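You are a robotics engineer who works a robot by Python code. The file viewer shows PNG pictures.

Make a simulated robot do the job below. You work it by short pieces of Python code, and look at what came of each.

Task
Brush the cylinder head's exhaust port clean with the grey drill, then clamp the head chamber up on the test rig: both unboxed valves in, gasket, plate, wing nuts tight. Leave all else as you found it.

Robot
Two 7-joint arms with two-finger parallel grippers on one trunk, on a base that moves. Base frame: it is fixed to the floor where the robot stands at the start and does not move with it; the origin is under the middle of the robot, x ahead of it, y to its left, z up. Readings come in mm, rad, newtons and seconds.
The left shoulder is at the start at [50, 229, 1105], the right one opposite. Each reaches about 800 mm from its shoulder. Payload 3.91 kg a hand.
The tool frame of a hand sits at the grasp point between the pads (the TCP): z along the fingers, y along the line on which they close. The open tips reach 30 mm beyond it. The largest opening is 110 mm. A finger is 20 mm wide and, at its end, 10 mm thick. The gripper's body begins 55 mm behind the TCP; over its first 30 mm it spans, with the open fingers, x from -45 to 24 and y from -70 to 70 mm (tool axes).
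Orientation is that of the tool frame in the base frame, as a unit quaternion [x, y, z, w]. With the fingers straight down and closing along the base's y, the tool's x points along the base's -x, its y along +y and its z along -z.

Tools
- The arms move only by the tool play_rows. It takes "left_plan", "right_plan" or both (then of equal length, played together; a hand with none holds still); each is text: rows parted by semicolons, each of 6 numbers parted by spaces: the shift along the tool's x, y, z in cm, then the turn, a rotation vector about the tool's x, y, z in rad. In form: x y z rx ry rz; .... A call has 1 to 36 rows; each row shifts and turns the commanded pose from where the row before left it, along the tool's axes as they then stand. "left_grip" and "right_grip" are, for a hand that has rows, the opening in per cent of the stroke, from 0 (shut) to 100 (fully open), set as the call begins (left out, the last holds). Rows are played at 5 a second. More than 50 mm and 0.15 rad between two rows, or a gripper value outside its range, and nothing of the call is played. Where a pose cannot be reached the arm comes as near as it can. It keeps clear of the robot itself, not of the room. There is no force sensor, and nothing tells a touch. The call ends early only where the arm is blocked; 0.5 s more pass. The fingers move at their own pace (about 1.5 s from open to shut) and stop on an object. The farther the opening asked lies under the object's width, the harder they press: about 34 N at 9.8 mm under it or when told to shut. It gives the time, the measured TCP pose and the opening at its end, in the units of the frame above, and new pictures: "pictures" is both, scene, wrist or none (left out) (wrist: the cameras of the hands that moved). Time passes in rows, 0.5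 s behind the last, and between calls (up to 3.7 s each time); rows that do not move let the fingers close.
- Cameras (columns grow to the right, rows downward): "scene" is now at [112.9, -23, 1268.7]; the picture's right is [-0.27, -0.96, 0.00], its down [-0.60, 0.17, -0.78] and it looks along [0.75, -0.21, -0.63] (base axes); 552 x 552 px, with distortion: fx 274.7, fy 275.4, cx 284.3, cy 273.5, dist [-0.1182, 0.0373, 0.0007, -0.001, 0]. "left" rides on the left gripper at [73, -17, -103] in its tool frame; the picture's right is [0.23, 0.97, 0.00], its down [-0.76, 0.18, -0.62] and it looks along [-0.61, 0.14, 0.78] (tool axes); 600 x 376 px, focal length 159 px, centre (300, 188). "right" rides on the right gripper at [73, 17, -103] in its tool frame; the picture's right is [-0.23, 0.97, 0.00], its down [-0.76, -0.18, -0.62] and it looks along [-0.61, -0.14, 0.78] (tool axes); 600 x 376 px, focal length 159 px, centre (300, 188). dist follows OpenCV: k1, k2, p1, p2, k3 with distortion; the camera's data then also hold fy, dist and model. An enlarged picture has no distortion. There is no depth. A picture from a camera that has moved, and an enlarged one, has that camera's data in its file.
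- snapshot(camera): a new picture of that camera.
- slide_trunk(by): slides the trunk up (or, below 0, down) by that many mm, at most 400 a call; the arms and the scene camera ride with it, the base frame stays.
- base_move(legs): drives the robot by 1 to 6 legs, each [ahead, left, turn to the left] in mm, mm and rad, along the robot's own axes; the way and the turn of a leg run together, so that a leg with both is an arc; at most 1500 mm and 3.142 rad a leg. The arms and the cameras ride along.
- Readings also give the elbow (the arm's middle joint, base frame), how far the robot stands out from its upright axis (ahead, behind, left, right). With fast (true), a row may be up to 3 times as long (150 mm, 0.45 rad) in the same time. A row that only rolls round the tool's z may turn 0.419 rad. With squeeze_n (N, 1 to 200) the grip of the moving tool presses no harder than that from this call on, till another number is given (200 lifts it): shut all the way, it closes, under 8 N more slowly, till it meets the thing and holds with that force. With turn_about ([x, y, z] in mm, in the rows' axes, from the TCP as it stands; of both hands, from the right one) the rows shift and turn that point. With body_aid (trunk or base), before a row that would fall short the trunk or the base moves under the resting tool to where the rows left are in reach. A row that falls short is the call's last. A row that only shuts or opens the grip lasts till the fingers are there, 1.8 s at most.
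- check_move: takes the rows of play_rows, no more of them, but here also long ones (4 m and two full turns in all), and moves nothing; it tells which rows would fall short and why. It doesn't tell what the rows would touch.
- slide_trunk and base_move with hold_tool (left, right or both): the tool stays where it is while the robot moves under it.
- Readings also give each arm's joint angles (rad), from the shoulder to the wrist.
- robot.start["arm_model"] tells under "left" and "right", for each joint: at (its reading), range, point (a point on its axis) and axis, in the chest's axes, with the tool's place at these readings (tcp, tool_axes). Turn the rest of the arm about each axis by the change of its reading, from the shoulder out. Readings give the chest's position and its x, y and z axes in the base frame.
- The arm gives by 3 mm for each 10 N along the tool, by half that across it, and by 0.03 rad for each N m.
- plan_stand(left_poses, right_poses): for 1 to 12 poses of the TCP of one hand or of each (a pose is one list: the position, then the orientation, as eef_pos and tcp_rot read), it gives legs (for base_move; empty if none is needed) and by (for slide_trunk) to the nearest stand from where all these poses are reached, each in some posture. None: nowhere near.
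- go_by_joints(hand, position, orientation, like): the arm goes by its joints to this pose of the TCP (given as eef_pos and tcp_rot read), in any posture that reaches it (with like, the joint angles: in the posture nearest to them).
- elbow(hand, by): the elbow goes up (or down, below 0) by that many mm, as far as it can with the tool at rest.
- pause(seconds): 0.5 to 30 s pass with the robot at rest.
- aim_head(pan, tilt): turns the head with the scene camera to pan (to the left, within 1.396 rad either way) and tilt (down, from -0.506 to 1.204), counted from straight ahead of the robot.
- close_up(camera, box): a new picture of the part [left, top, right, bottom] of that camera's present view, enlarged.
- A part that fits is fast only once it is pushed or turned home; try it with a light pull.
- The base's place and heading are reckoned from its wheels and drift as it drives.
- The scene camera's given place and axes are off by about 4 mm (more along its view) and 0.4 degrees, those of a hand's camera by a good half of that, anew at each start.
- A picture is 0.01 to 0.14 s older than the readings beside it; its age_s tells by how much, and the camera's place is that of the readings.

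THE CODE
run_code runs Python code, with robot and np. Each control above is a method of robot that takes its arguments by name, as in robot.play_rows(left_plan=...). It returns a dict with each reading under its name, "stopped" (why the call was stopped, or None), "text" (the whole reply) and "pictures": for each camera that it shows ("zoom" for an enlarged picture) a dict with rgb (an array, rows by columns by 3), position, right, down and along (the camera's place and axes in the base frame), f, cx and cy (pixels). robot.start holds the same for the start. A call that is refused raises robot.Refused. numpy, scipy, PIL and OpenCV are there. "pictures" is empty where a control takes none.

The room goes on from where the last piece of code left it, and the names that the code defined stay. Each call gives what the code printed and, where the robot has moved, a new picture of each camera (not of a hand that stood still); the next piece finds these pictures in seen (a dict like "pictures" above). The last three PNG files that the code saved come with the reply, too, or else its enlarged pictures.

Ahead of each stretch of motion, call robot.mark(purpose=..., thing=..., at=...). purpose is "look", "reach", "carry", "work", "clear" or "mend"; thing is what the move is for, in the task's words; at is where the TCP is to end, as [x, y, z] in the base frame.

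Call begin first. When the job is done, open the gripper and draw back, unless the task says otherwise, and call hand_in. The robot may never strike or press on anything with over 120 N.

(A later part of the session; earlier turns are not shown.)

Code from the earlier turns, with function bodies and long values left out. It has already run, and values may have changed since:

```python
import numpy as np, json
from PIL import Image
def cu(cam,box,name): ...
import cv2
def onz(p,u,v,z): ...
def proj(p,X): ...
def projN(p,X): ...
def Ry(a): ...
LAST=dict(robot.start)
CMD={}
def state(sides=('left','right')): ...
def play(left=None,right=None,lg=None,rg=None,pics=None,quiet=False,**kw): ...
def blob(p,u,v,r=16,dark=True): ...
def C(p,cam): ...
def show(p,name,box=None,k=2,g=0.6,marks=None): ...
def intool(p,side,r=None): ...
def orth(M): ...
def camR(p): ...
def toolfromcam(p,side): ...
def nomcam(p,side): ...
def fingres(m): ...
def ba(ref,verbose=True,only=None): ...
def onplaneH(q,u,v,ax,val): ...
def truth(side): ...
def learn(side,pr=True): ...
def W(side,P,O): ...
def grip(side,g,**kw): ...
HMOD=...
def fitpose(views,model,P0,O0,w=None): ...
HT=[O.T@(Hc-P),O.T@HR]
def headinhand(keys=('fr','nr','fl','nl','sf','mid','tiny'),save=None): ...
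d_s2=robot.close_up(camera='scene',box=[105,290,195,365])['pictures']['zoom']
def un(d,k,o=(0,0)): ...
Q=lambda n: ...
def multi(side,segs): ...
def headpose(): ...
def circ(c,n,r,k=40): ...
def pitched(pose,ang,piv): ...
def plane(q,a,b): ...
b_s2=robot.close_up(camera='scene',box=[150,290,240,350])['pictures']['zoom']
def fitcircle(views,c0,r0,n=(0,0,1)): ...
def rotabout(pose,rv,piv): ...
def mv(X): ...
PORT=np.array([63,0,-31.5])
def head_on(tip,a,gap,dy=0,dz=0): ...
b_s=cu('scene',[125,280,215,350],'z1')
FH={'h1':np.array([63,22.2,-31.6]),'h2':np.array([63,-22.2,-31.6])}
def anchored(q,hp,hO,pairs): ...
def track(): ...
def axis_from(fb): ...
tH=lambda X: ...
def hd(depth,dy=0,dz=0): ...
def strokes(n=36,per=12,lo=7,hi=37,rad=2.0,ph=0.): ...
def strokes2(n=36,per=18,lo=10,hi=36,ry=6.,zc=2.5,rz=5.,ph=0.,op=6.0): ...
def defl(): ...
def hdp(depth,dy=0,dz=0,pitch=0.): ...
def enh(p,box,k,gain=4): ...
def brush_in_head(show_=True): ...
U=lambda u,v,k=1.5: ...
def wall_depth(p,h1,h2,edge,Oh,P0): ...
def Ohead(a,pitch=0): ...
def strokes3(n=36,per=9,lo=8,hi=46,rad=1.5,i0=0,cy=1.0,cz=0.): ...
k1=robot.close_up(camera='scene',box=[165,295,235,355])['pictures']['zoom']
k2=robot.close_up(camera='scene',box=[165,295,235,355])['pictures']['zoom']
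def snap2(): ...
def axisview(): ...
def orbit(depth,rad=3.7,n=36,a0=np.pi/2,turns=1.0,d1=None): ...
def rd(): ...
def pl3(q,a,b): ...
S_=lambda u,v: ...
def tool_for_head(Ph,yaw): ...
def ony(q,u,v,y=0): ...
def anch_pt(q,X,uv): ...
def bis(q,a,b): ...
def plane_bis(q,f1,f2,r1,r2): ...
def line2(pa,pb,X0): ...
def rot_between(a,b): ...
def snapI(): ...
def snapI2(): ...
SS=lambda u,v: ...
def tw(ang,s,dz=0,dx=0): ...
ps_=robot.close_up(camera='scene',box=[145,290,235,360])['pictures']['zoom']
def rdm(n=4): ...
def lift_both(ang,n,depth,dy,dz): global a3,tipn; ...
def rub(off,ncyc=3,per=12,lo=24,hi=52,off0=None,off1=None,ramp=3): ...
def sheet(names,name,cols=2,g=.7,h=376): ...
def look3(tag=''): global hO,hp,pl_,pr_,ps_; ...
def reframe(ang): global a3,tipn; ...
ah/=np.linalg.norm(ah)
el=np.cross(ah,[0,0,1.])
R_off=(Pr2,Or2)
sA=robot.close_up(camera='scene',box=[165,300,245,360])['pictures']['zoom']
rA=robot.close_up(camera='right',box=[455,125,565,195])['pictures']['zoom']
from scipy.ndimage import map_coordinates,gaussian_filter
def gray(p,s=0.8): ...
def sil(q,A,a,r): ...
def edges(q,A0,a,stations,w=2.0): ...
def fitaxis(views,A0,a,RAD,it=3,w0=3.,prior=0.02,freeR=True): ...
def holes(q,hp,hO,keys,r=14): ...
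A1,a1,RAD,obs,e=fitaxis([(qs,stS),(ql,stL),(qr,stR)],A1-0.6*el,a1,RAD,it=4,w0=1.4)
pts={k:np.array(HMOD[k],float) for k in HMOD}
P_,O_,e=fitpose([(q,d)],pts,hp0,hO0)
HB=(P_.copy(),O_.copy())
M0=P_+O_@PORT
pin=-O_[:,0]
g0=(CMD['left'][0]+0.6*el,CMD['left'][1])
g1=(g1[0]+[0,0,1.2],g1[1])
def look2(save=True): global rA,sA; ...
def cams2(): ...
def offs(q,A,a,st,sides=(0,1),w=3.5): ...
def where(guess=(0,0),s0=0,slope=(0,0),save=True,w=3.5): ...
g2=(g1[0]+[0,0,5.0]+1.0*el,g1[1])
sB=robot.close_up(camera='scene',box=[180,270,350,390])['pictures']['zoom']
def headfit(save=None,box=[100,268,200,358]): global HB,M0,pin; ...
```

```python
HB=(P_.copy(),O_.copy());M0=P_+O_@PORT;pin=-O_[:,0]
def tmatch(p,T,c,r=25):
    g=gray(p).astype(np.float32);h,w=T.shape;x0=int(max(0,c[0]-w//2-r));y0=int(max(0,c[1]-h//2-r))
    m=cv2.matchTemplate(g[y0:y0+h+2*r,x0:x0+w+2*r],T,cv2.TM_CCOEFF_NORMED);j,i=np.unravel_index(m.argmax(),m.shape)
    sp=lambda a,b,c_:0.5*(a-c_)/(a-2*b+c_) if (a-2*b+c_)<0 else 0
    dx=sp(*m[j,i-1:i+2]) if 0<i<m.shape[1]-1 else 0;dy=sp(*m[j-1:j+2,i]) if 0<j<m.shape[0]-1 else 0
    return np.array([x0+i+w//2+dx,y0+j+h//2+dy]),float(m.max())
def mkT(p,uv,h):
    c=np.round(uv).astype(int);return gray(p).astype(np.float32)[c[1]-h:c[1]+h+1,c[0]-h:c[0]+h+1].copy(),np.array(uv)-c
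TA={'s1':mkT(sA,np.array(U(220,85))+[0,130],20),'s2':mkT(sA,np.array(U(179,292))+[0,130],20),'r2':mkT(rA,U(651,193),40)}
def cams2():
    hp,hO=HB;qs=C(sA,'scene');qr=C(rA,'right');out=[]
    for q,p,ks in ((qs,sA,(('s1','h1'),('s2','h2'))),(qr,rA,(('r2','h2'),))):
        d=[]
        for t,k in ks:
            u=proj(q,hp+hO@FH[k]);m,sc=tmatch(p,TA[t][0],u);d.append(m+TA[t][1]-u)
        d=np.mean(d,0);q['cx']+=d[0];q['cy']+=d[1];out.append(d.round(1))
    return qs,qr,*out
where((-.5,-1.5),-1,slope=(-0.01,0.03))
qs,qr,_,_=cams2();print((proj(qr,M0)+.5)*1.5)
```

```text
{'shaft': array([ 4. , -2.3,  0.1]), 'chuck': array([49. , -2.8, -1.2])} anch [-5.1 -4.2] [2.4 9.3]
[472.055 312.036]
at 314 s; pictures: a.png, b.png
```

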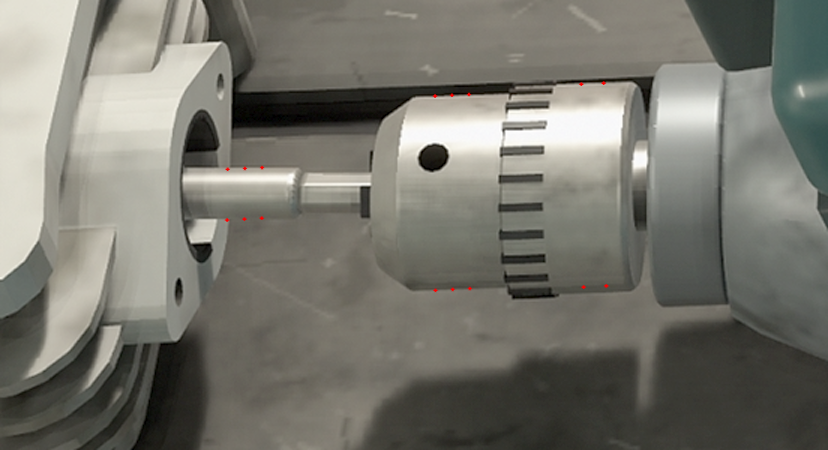

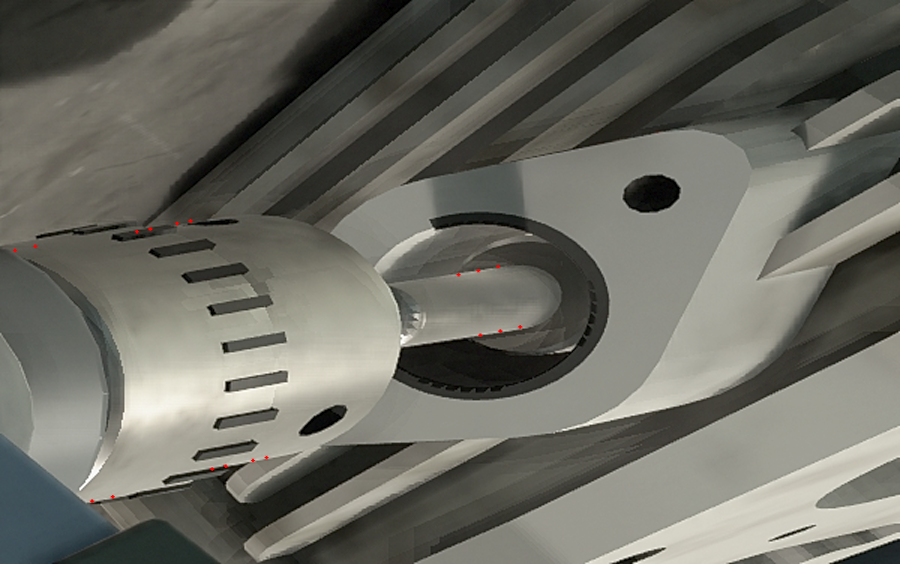

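```python
ey,ez=HB[1][:,1],HB[1][:,2]
DL=CMD['left'];DR=(R_off[0]-5.6*R_off[1][:,1]+[0,0,1.0],R_off[1])
def both(v): 
    """v=(in along port, far, up) from the present zero"""
    d=v[0]*pin+v[1]*ey+v[2]*ez;return (DL[0]+d,DL[1]),(DR[0]+d,DR[1])
CUR=np.array([0,0,0.])
def go(vs,rg=None,**kw):
    global CUR
    ps=[both(v) for v in vs];r=play(left=[p[0] for p in ps],right=[p[1] for p in ps],rg=rg,quiet=True,**kw);CUR=np.array(vs[-1],float);return r
def ramp(a,b,n): return [np.array(a,float)+(np.array(b,float)-a)*(1-np.cos(np.pi*i/n))/2 for i in range(1,n+1)]
robot.mark(purpose='work',thing='brush the exhaust port',at=list(both((-9,2.3,2.5))[0][0]))
vs=ramp([0,0,0],[-9,2.3,2.5],3);ps=[both(v) for v in vs]
play(left=[p[0] for p in ps],right=[(p[1][0]+5.6*R_off[1][:,1],p[1][1]) for p in ps],quiet=True)
go([vs[-1]]*3,rg=0);state()
look2(False);where((0,0),8,slope=(-0.01,0.03),w=5)
```

```text
left pos [ 458.3 -364.1  845.8] dP [ 2.5  0.3 -2.8] dR [-0.003 -0.004  0.002] w 71.3 q [ 1.34  0.44 -1.53  1.87 -1.78  1.4  -0.08]
right pos [ 391.9 -450.6  844.9] dP [ 0.5 -0.8  0.6] dR [ 0.001  0.008 -0.004] w 57.5 q [ 1.38  0.73 -1.7   2.31  0.97 -1.28  1.46]
{'shaft': array([13. ,  6.3, -2.3]), 'chuck': array([58. , -0. ,  2.4])} anch [-4.1 -3.1] [12.9  1.6]
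at 317 s; pictures: scene, right, left, a.png, b.png
```

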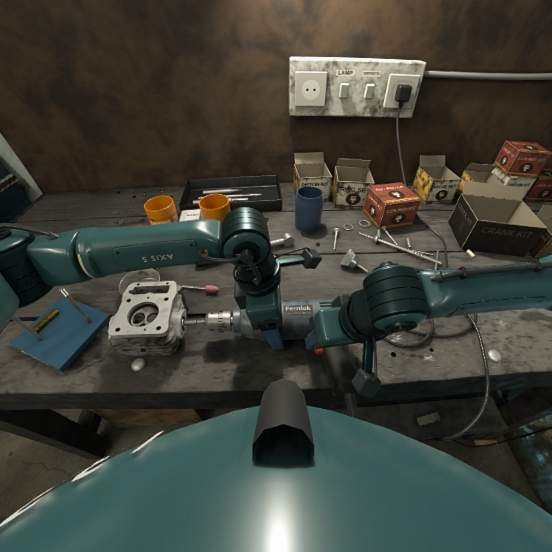

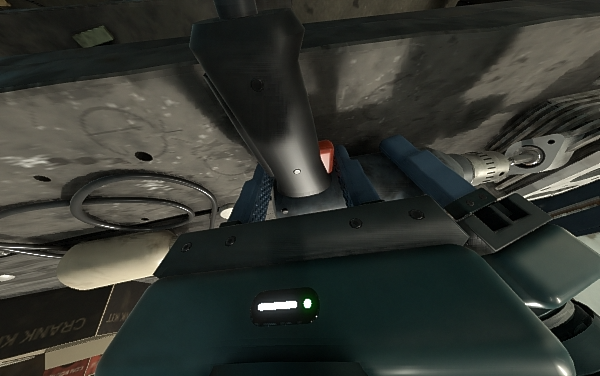

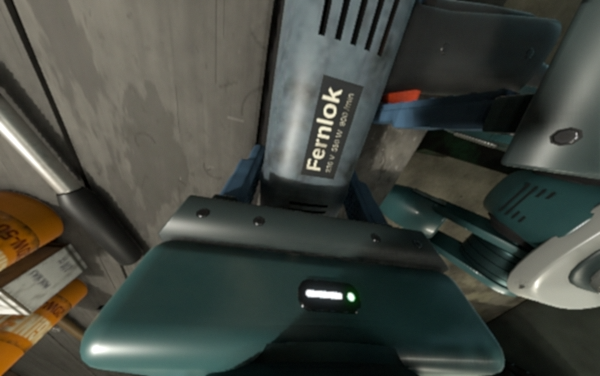

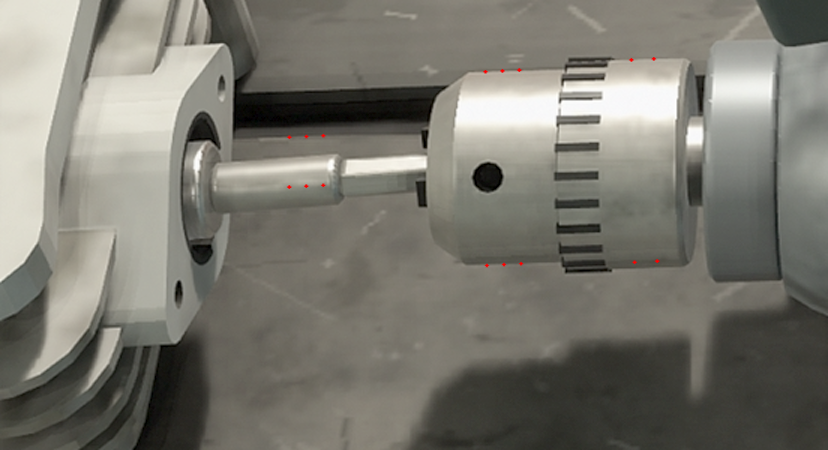

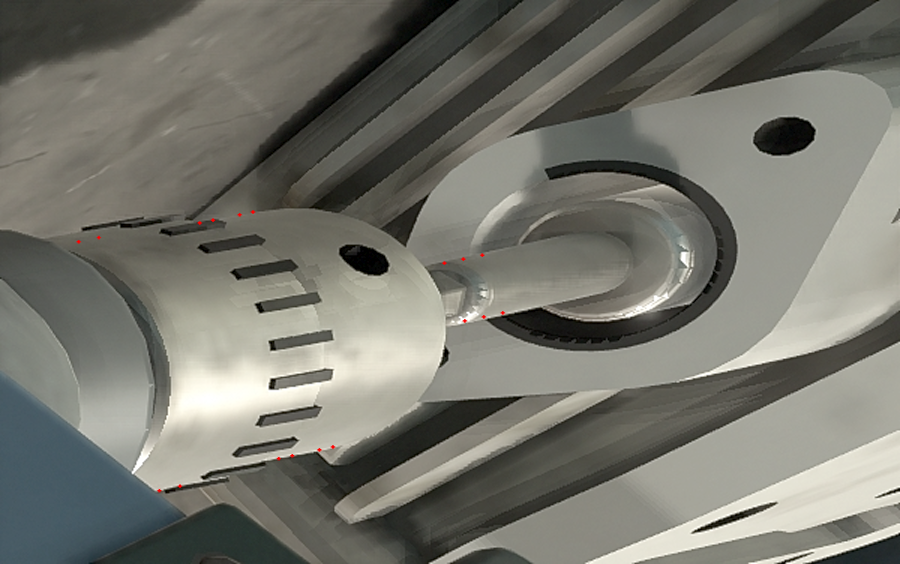

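```python
def strip(p,uv_nose,z,a,name,k=8):
    q=C(p,'scene');N=onz(q,*uv_nose,z);a=np.array(a,float);a/=np.linalg.norm(a)
    v=N-q['position'];n=np.cross(a,v);n/=np.linalg.norm(n);n*=np.sign(n[2])
    s=np.arange(-85,75,1/k);t=np.arange(10,-10,-1/k);S,T=np.meshgrid(s,t)
    X=N-S[...,None]*a+T[...,None]*n;u,v=projN(q,X)
    im=cv2.remap(np.ascontiguousarray(p['rgb']),u.astype(np.float32),v.astype(np.float32),cv2.INTER_CUBIC)
    im=np.clip((im/255.)**.7*255,0,255).astype(np.uint8).copy();cv2.putText(im,name,(5,20),0,.6,(255,0,0),2)
    for x in range(-80,75,10): cv2.line(im,(int((x+85)*k),0),(int((x+85)*k),8),(255,0,0),1)
    return im
kk=552/376;a_=[.185,.982,.02]
L=[strip(d_s2,(213*kk,202*kk),834.5,a_,'d_s2'),strip(b_s,(317*kk,(616-376)*kk),843,a_,'b_s'),strip(b_s2,((817-601)*kk,(582-376)*kk),838,a_,'b_s2'),
 strip(k1,(194*kk,(972-752)*kk),843,a_,'k1'),strip(k2,((795-601)*kk,(972-752)*kk),843,a_,'k2'),
 strip(ps_,(476/1.5,150+183/1.5),837.5,a_,'311s off'),strip(sA,(428/1.5,130+170/1.5),843.5,a_,'now')]
Image.fromarray(np.concatenate(L,0)).save('a.png')
```

```text
at 317 s; pictures: a.png
```

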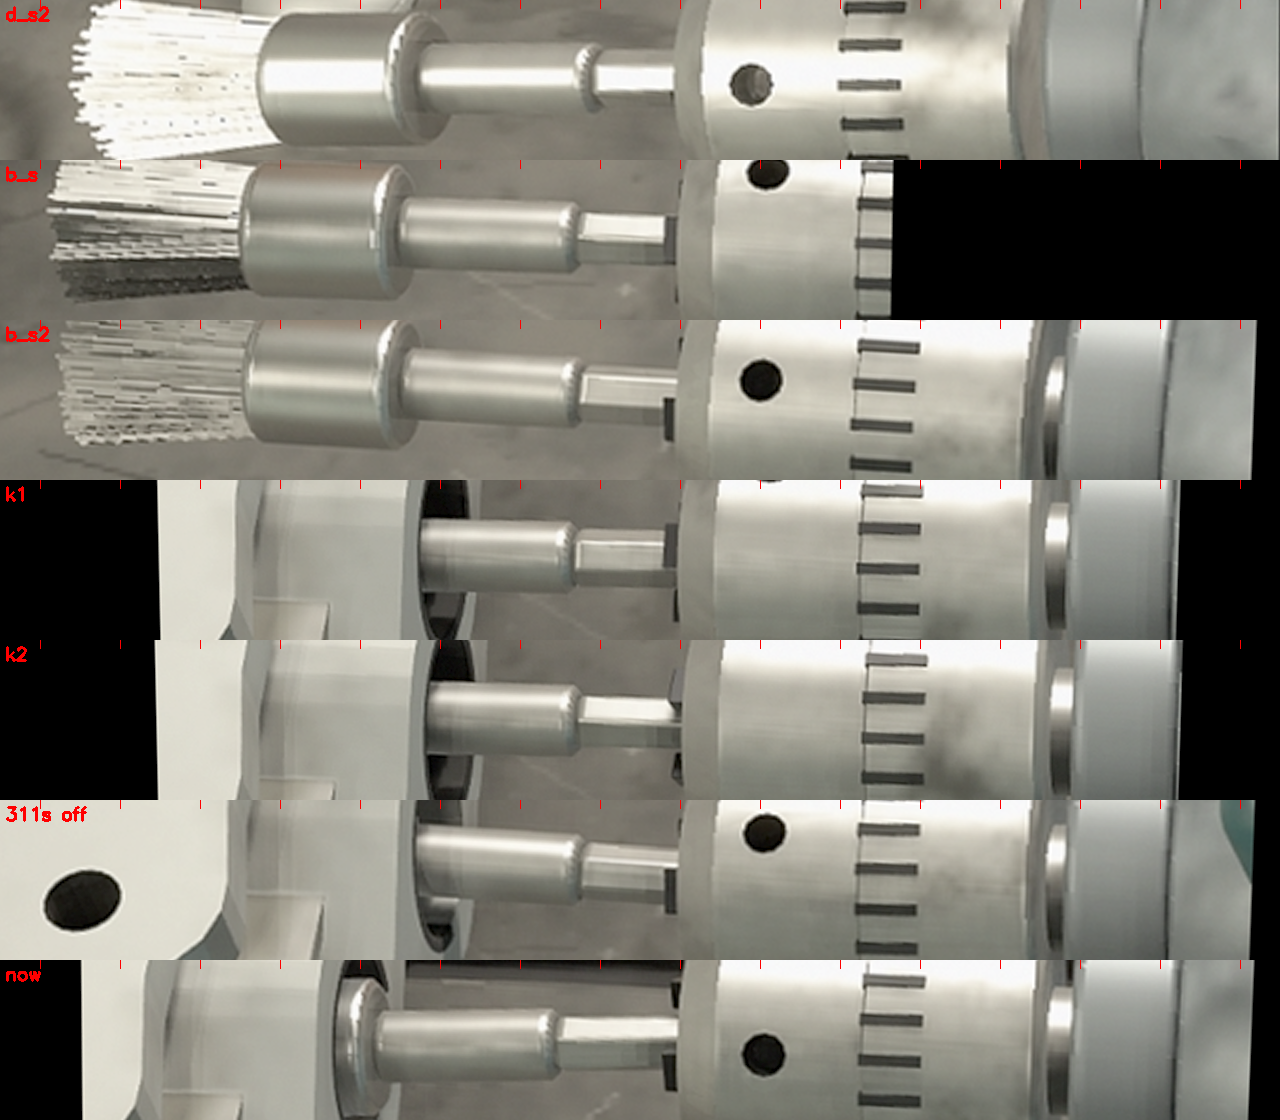

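```python
def expo(name=None):
    qs,qr,ds,dr=cams2();g=both(CUR)[0][0]
    return ds,dr
robot.mark(purpose='mend',thing='brush bit: seat it in the chuck with the port',at=list(both((4.5,2.3,3.8))[0][0]))
go(ramp(CUR,[4.5,2.3,3.8],8)+[[4.5,2.3,3.8]]);state()
look2(False);where((0,1),-5,slope=(-0.01,0.03),w=3)
```

```text
left pos [ 460.8 -350.   847. ] dP [ 2.6  1.3 -3.8] dR [-0.004 -0.007 -0.002] w 71.3 q [ 1.34  0.49 -1.53  1.9  -1.78  1.4  -0.09]
right pos [ 392.8 -436.9  846.3] dP [-1.  -0.3 -0.1] dR [ 0.005  0.    -0.006] w 57.5 q [ 1.38  0.69 -1.69  2.3   0.96 -1.3   1.5 ]
{'shaft': array([0. , 1.8, 3.2]), 'chuck': array([45. ,  8. , -5.4])} anch [-15.5   2.7] [24.7 -2.1]
at 319 s; pictures: scene, right, left, a.png, b.png
```

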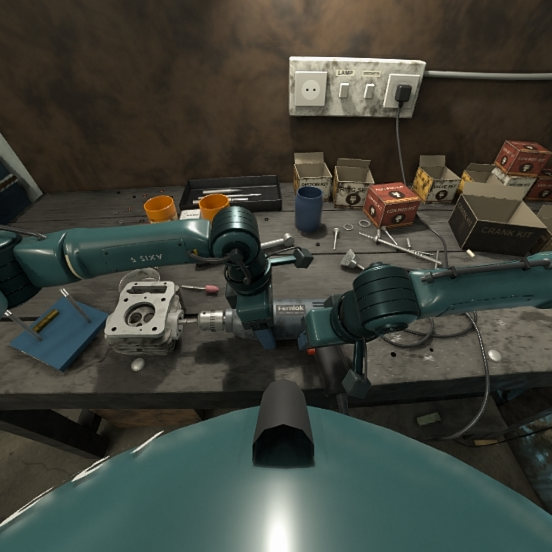

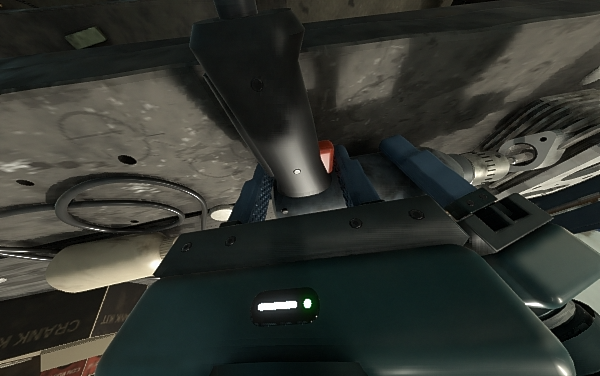

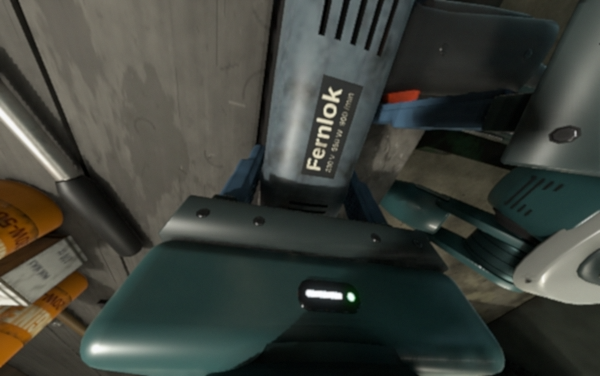

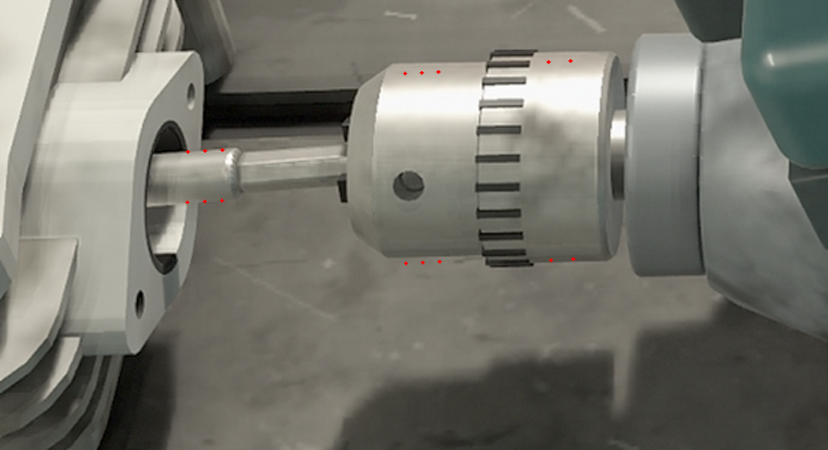

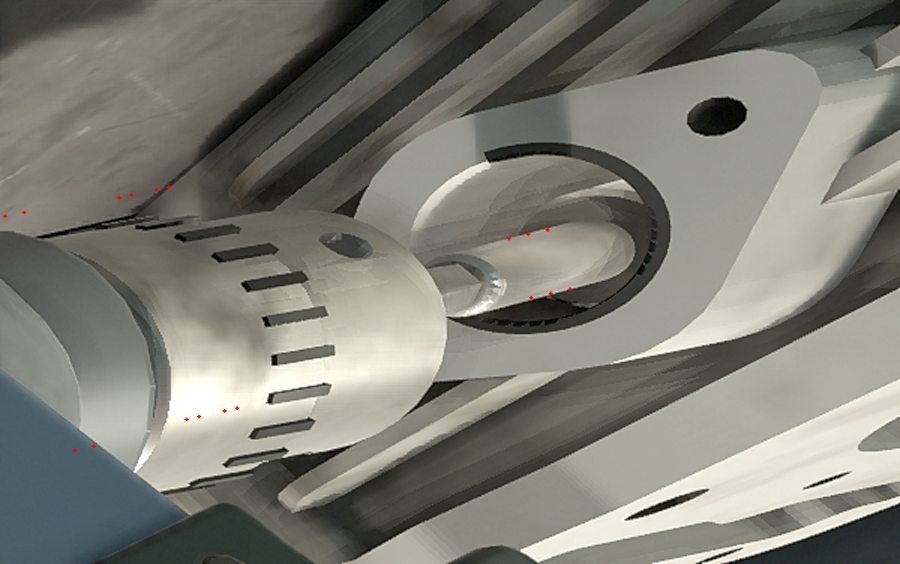

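```python
def trig_off(n=3):
    L,Rr=both(CUR);play(left=[L]*n,right=[(Rr[0]+5.6*Rr[1][:,1]*min(1,(i+1)/2),Rr[1]) for i in range(n)],rg=63,quiet=True)
trig_off();state()
sH=robot.close_up(camera='scene',box=[96,268,196,358])['pictures']['zoom'];show(sH,'c',None,1.5,.8)
look2()
```

```text
left pos [ 460.7 -350.   847.2] dP [ 2.5  1.3 -3.6] dR [-0.002 -0.006 -0.001] w 71.3 q [ 1.34  0.48 -1.53  1.9  -1.78  1.4  -0.09]
right pos [ 393.4 -430.4  845.4] dP [-0.7  0.7 -1.8] dR [ 0.001  0.002 -0.004] w 70.1 q [ 1.38  0.66 -1.69  2.3   0.96 -1.31  1.51]
at 322 s; pictures: scene, right, c.png, a.png, b.png
```

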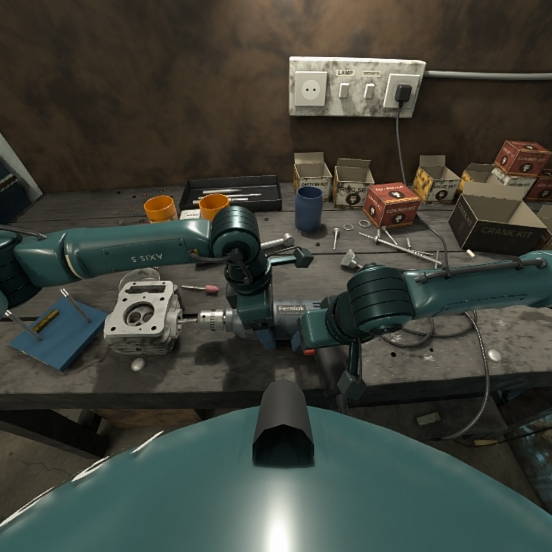

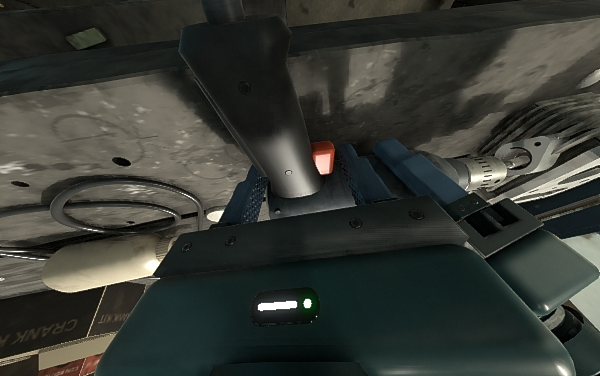

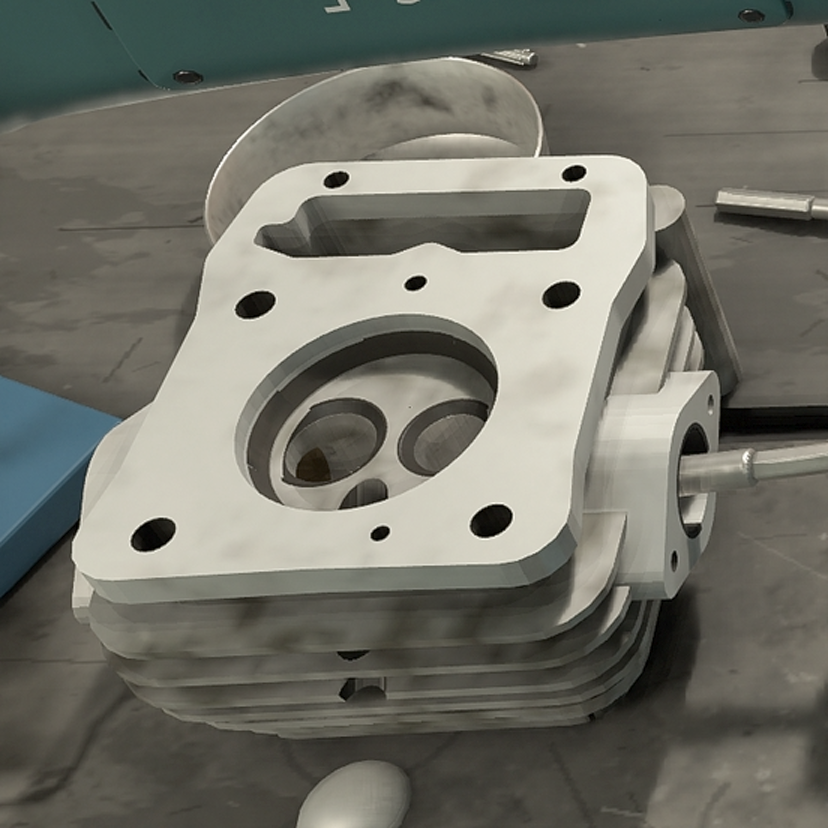

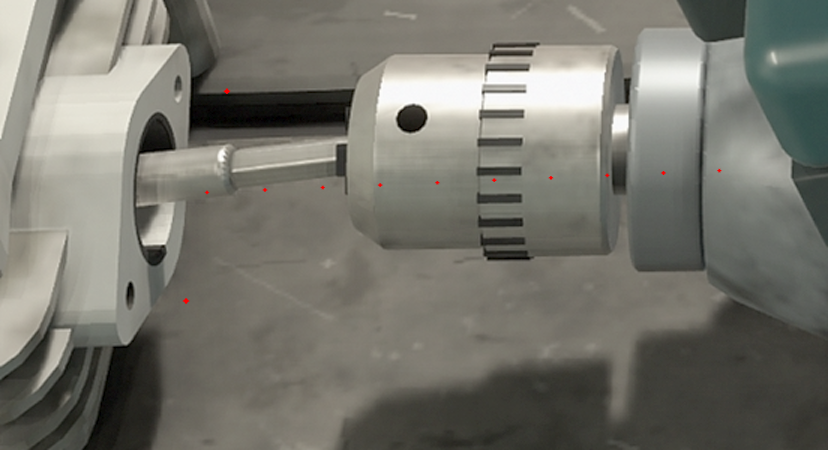

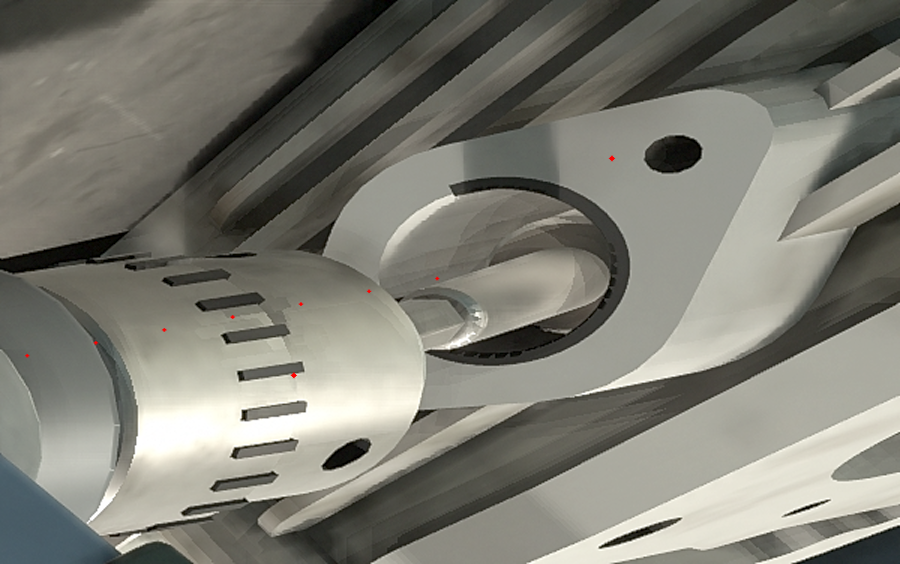

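```python
q=C(sH,'scene')
d={'sn':(336,180),'sf':(574,173),'nl':(255,304),'fl':(561,295),'mid':(415,283),'nr':(153,534),'fr':(491,521),'tiny':(380,533)}
d={k:np.array(blob(sH,*U(*v),17)[:2]) for k,v in d.items()};d['h1']=np.array(U(711,405));d['h2']=np.array(U(674,561))
P_,O_,e=fitpose([(q,d)],pts,*HB);print(P_,O_.round(3),e)
rH=robot.close_up(camera='right',box=[500,60,600,200])['pictures']['zoom'];show(C(rH,'right'),'a',None,2,.5,[np.array([P_+O_@np.array([x,y,-78.3]) for x in (-45,-30,0,30,45) for y in (-40,)])])
```

```text
[ 504.305 -135.996  880.256] [[-0.195  0.981  0.002]
 [-0.979 -0.195 -0.052]
 [-0.051 -0.012  0.999]] 0.3364482826724567
at 322 s; pictures: a.png
```

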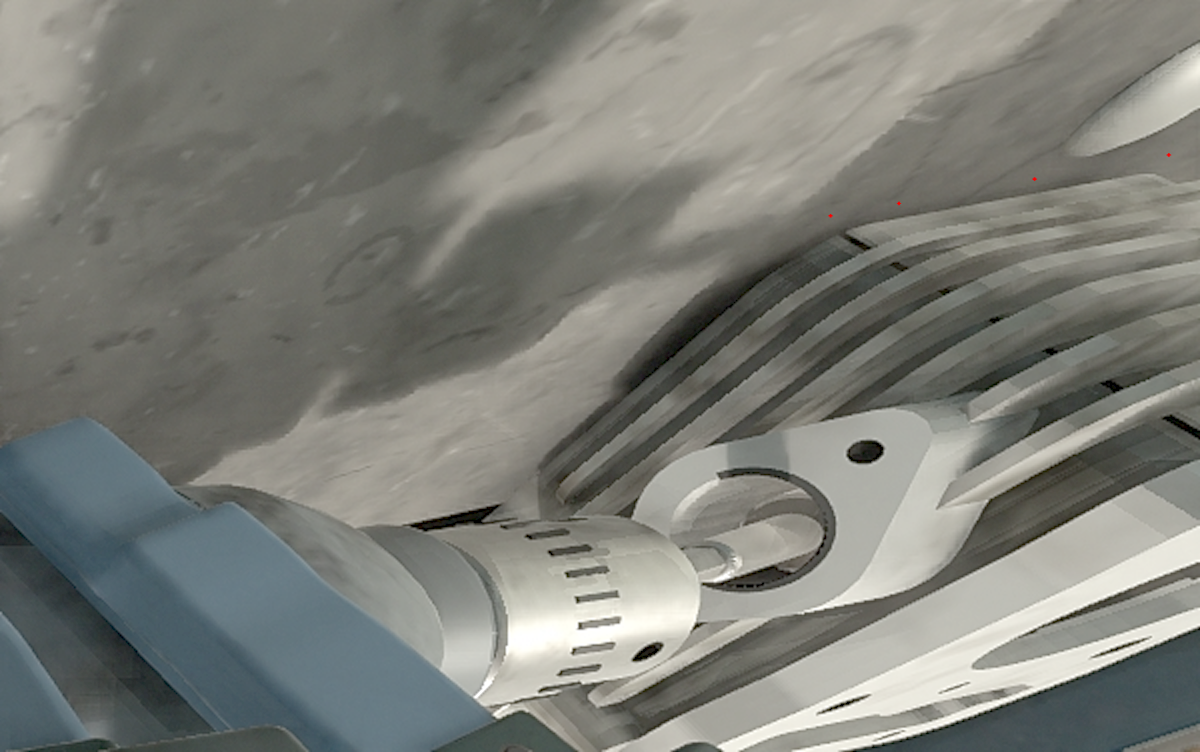

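```python
HB=(P_.copy(),O_.copy());M0=P_+O_@PORT;pin=-O_[:,0]
dn=(g0[0]-12*ah+3.5*el+[0,0,0.5],g0[1]);Rn=(R_off[0]-12*ah+3.5*el,R_off[1])
robot.mark(purpose='mend',thing='grey drill: lay it down to seat the brush bit',at=list(dn[0]))
play(left=multi('left',[([dn],dict(n=5))]),right=multi('right',[([Rn],dict(n=5))]),quiet=True)
HT[:]=[np.array([0,0,12.]),np.diag([1,-1,-1.])]
Og=O_@HT[1].T;Pg=P_-Og@HT[0]
gh=W('left',Pg,Og);pre=W('left',Pg-Og[:,2]*36,Og)
upd=(dn[0]-dn[1][:,2]*76,dn[1])
robot.mark(purpose='mend',thing='cylinder head: hold it to seat the brush bit',at=list(Pg))
play(left=[dn]*2+multi('left',[([upd,(pre[0]-ah*70+[0,0,4],pre[1]),pre],dict(vmax=32))]),lg=90)
z=robot.close_up(camera='left',box=[190,70,430,260])['pictures']['zoom'];q=C(z,'left')
show(q,'a',None,1.5,1,[np.array([P_+O_@np.array(HMOD[k],float) for k in HMOD])]);look2(False);show(sA,'b',[0,130,552,430],1.5,.7)
```

```text
left pos [ 502.8 -137.8  930.3] dP [1.8 2.1 1.3] dR [-0.006 -0.002 -0.004] w 99.4 q [ 1.53  1.06 -1.46  2.12 -1.56  1.7  -0.43]
at 328 s; pictures: scene, right, left, a.png, b.png
```

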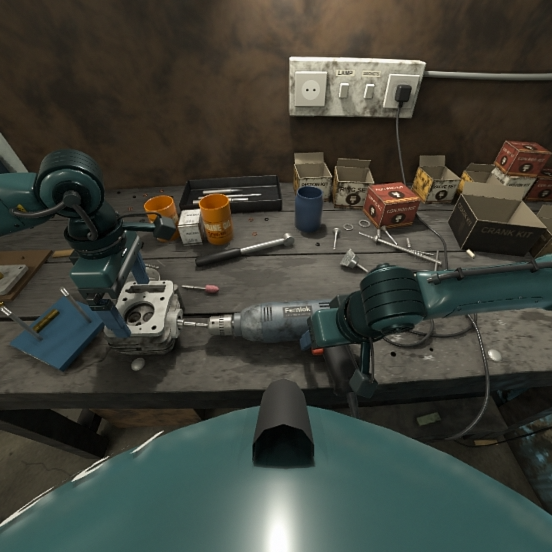

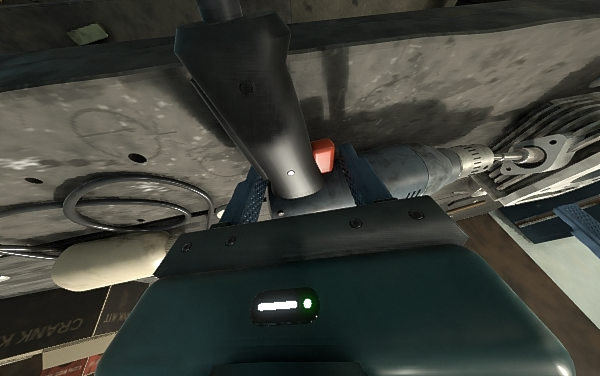

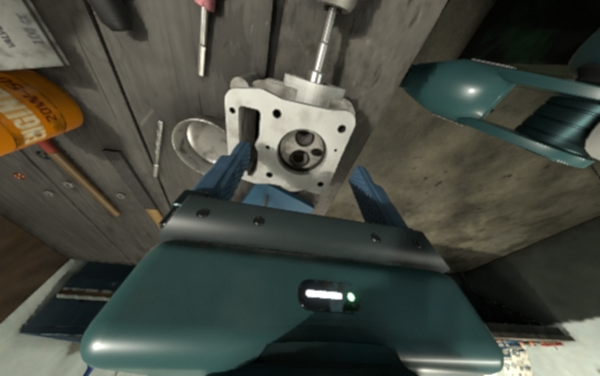

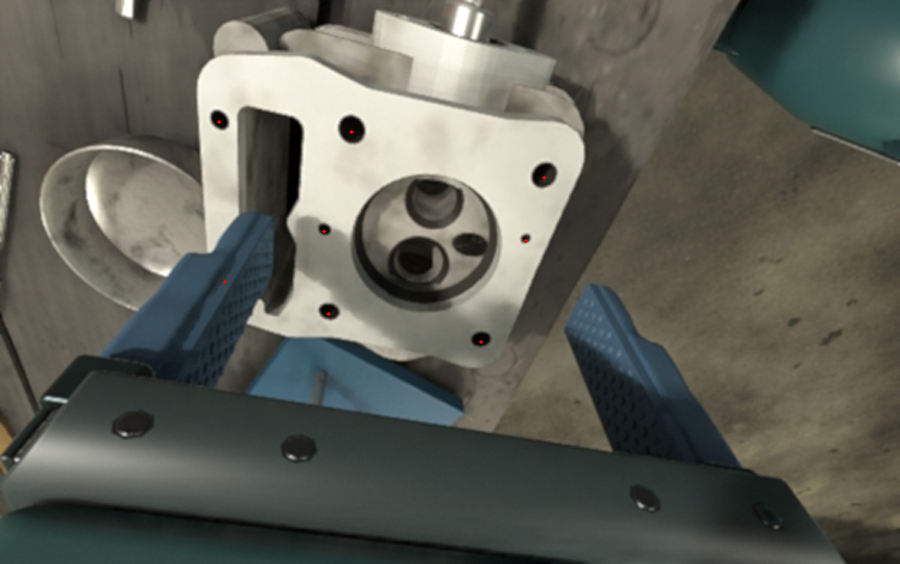

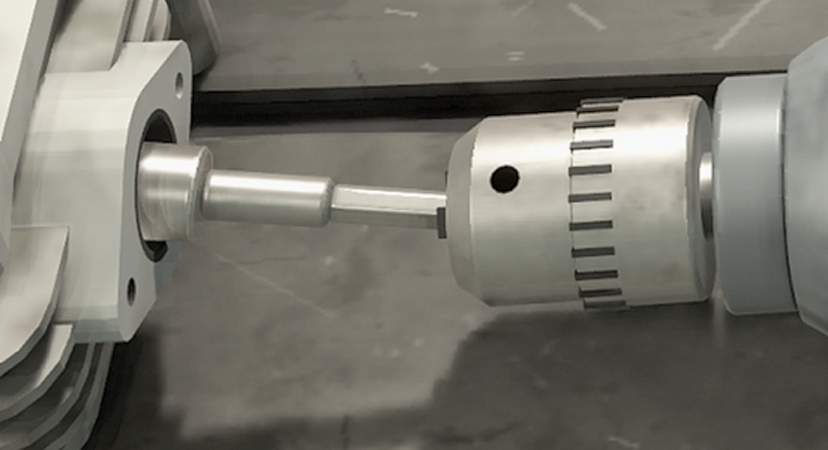

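```python
learn('left')
gh=W('left',Pg-0.5*O_[:,0]*-1,Og)
play(left=multi('left',[([gh],dict(n=4))]),quiet=True);grip('left',0)
z=headinhand();hp,hO=headpose();print(hp,hO.round(3))
ql=C(robot.close_up(camera='left',box=[260,0,400,88])['pictures']['zoom'],'left')
show(ql,'a',None,1.5,.7,[np.array([hp+hO@(PORT+[s,0,-4]) for s in range(0,100,10)])])
```

```text
left true [ 502.92 -138.44  928.71] cmd-true [-1.9  -1.44  0.33] [0.004 0.002 0.005]
left pos [ 504.7 -137.8  892.3] dP [ 2.4  0.8 -0.2] dR [-0.005 -0.     0.   ] w 92.1 q [ 1.45  1.06 -1.5   2.11 -1.65  1.62 -0.44]
head in tool [-0.57  0.01 12.07] [0.004 0.006 0.004] rms 0.07
[ 505.281 -136.542  880.009] [[-0.193  0.981  0.002]
 [-0.98  -0.193 -0.047]
 [-0.045 -0.011  0.999]]
at 330 s; pictures: scene, left, a.png
```

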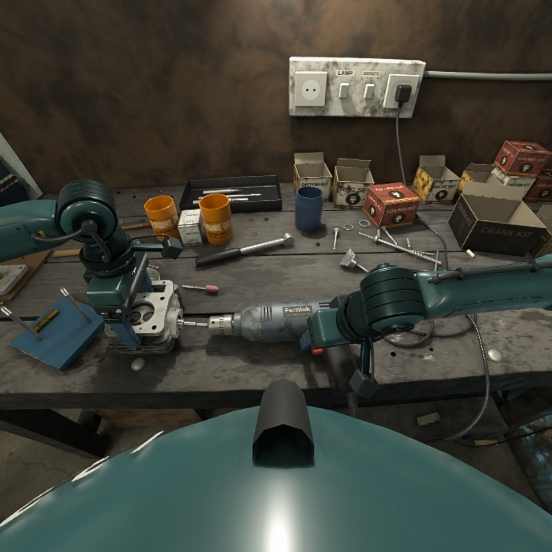

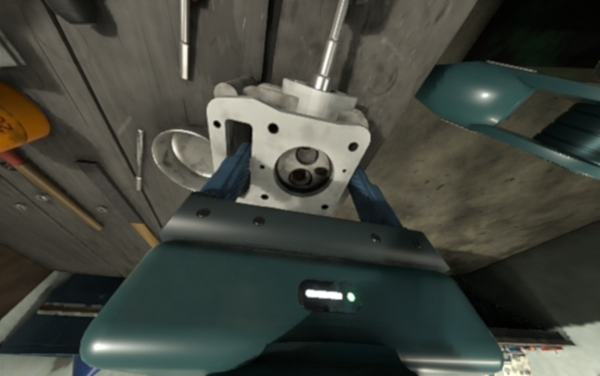

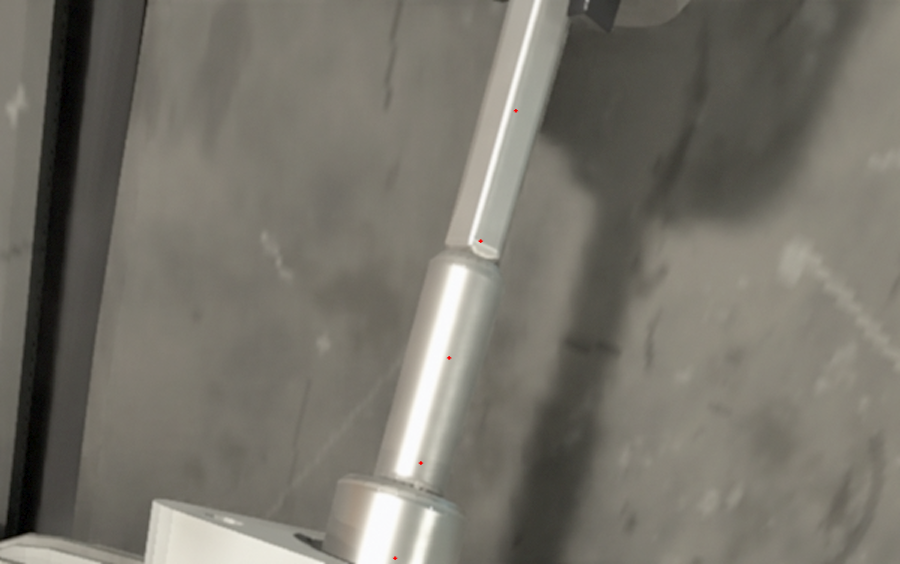

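```python
H0=CMD['left'];ax_h=-np.array([0.193,0.981,0]);ax_h/=np.linalg.norm(ax_h)
hm=lambda s,lat=0,up=0:(H0[0]+s*ax_h+lat*el+[0,0,up],H0[1])
robot.mark(purpose='mend',thing='brush bit: seat it in the chuck with the port',at=list(hm(28,8.7)[0]))
play(left=multi('left',[([hm(13,0.7)],dict(n=4))]),quiet=True)
Rc=(Rn[0]-5.6*Rn[1][:,1],Rn[1]);pv=Rc[0]-27*ah;pv[2]=800
Rp=rotabout(Rc,el*0.06,pv);Rp2=(Rp[0]+8*el,Rp[1])
rr=multi('right',[([Rc],dict(n=2)),([Rc],dict(n=1)),([Rp],dict(n=3)),([Rp2],dict(n=6))])
ll=multi('left',[([hm(14,0.7)],dict(n=3)),([hm(18,0.7)],dict(n=3)),([hm(28.5,8.7)],dict(n=6))])
play(left=ll,right=rr,rg=0)
look2(False);show(sA,'a',[0,130,552,430],1.5,.7);show(rA,'b',None,1.5,.7)
```

```text
left pos [ 507.8 -163.2  889.1] dP [ 2.4  4.9 -3.4] dR [ 0.004 -0.011  0.006] w 92.1 q [ 1.45  0.96 -1.5   2.07 -1.66  1.64 -0.38]
right pos [ 397.9 -458.8  842.7] dP [-1.5 -2.  -0.2] dR [-0.02   0.012  0.001] w 58.1 q [ 1.38  0.78 -1.7   2.29  0.98 -1.22  1.42]
at 334 s; pictures: scene, right, left, a.png, b.png
```

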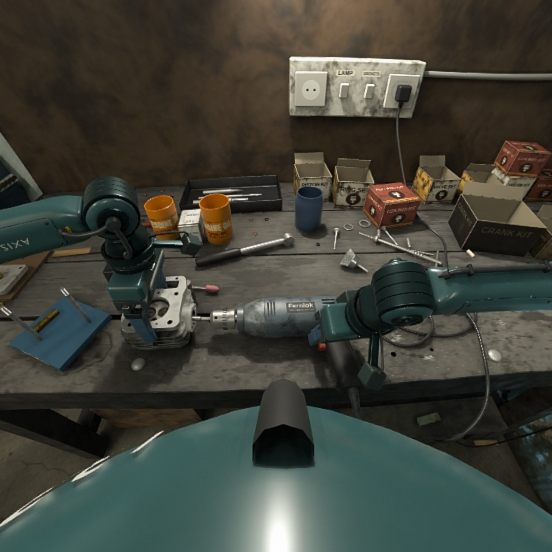

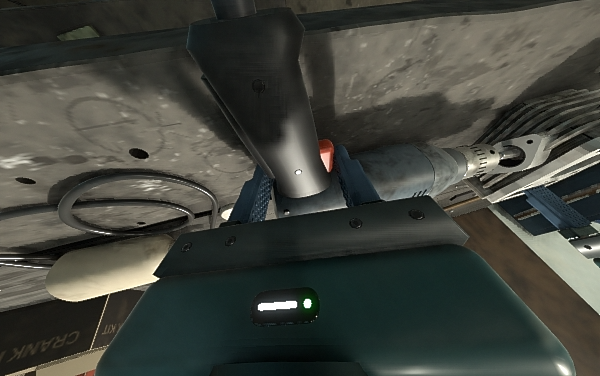

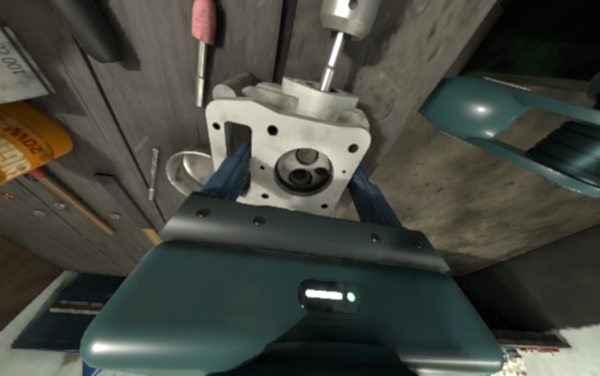

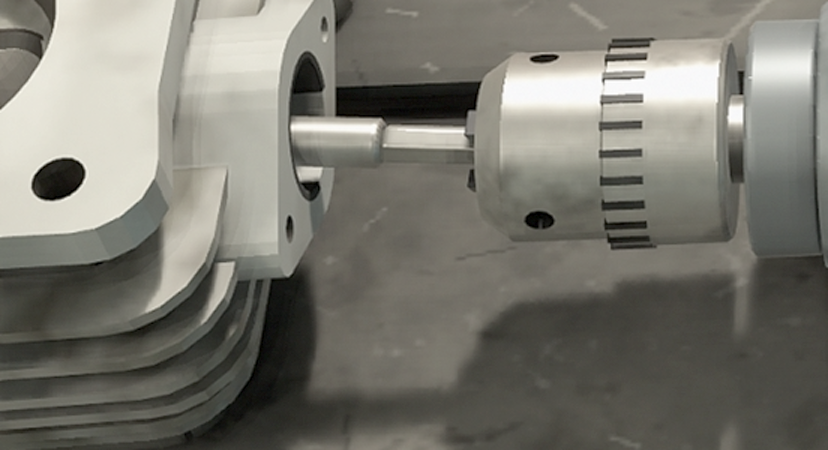

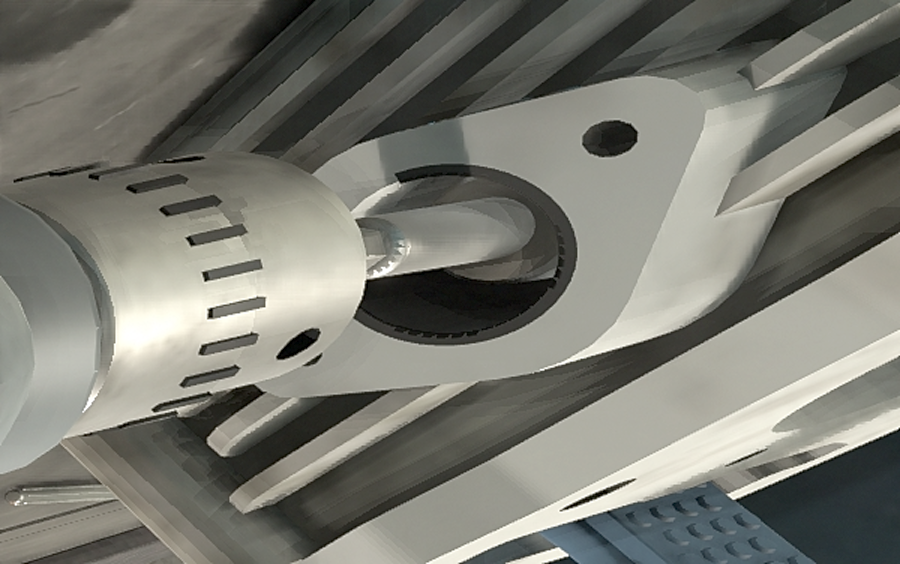

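```python
play(left=multi('left',[([hm(35,9.5,0.5)],dict(n=5))]));state(['right'])
look2(False);show(sA,'a',[0,130,552,430],1.5,.7);show(rA,'b',None,1.5,.7)
```

```text
left pos [ 508.7 -170.3  890.6] dP [ 3.8  4.3 -2.4] dR [ 0.011 -0.006  0.003] w 92.1 q [ 1.45  0.94 -1.5   2.06 -1.66  1.64 -0.36]
right pos [ 397.4 -459.2  842.2] dP [-2.  -2.4 -0.7] dR [-0.025  0.016 -0.006] w 58.1 q [ 1.38  0.78 -1.69  2.29  0.98 -1.22  1.42]
at 340 s; pictures: scene, left, a.png, b.png
```

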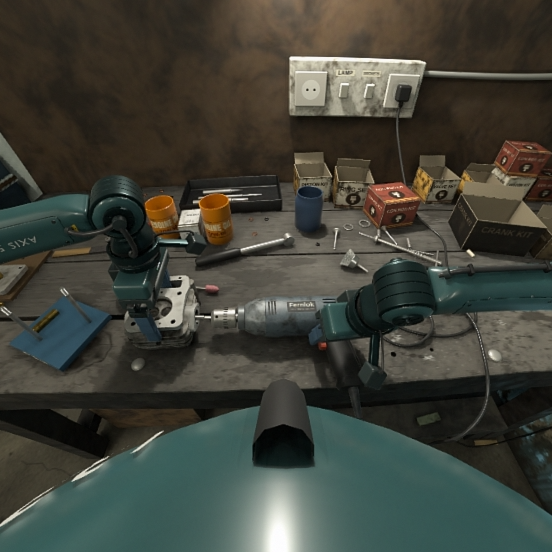

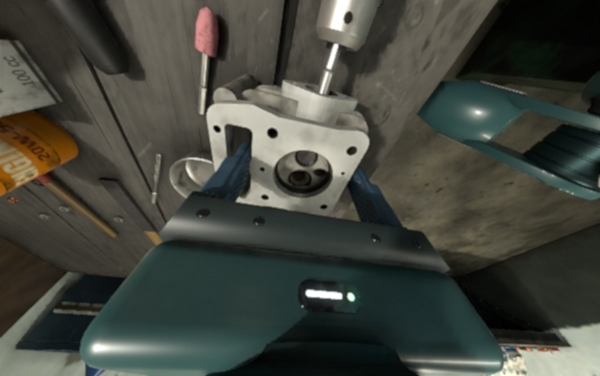

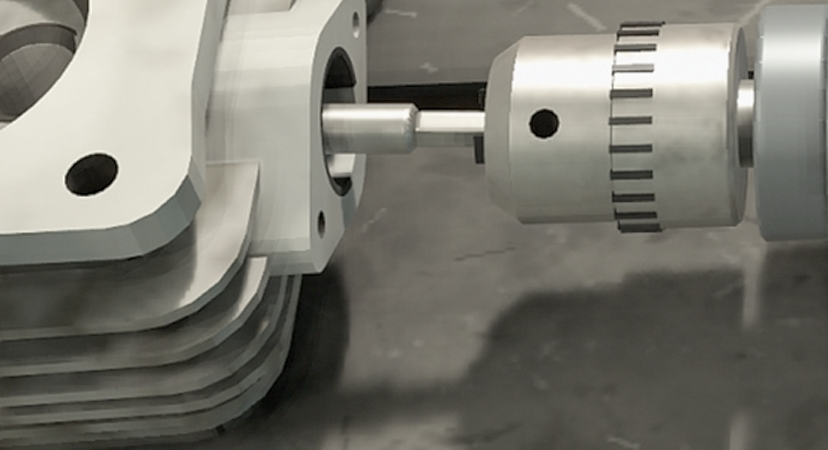

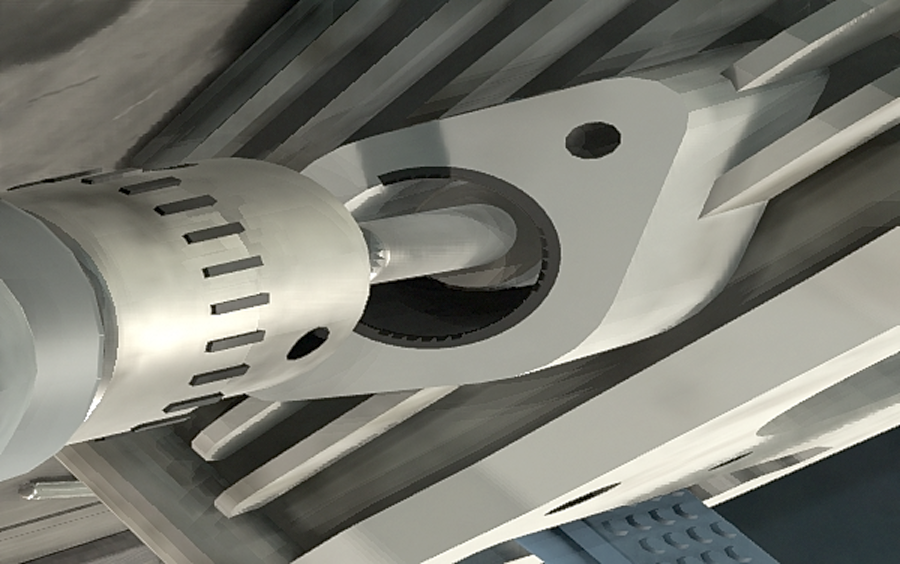

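```python
Rn2=(Rn[0]+8*el+[0,0,1.0],Rn[1])
play(right=multi('right',[([Rn2],dict(n=2))])+[Rn2]*2,rg=63)
def headinhand2(save=None):
    z=robot.close_up(camera='left',box=[190,70,430,260])['pictures']['zoom'];q=C(nomcam(z,'left'),'left');best=None
    g=gray(z,2.0)
    for pit in np.arange(-.25,.1,.01):
        for dx in np.arange(-4,4.1,1):
            O=Ry(pit)@np.diag([1,-1,-1.]);P=np.array([dx,0,12.]);u=np.array([proj(q,P+O@np.array(HMOD[k],float)) for k in ('fr','nr','fl','nl','sf','mid')])
            s=map_coordinates(g,[u[:,1],u[:,0]],order=1,mode='nearest').sum()
            if best is None or s<best[0]: best=(s,P,O)
    HT[:]=best[1:];return headinhand(save=save)
z=headinhand2('c');hp,hO=headpose();print(hp,hO.round(3))
look2(False);show(sA,'a',[0,130,552,430],1.5,.7)
```

```text
right pos [ 400.2 -451.8  842.5] dP [ 0.1 -3.  -0.7] dR [-0.007  0.007 -0.012] w 70.7 q [ 1.39  0.72 -1.7   2.28  0.98 -1.28  1.45]
head in tool [-4.82 -0.   13.44] [0.002 0.062 0.002] rms 0.09
[ 509.949 -165.075  876.978] [[-0.191  0.982  0.001]
 [-0.982 -0.191  0.   ]
 [ 0.001 -0.001  1.   ]]
at 343 s; pictures: scene, right, c.png, a.png
```

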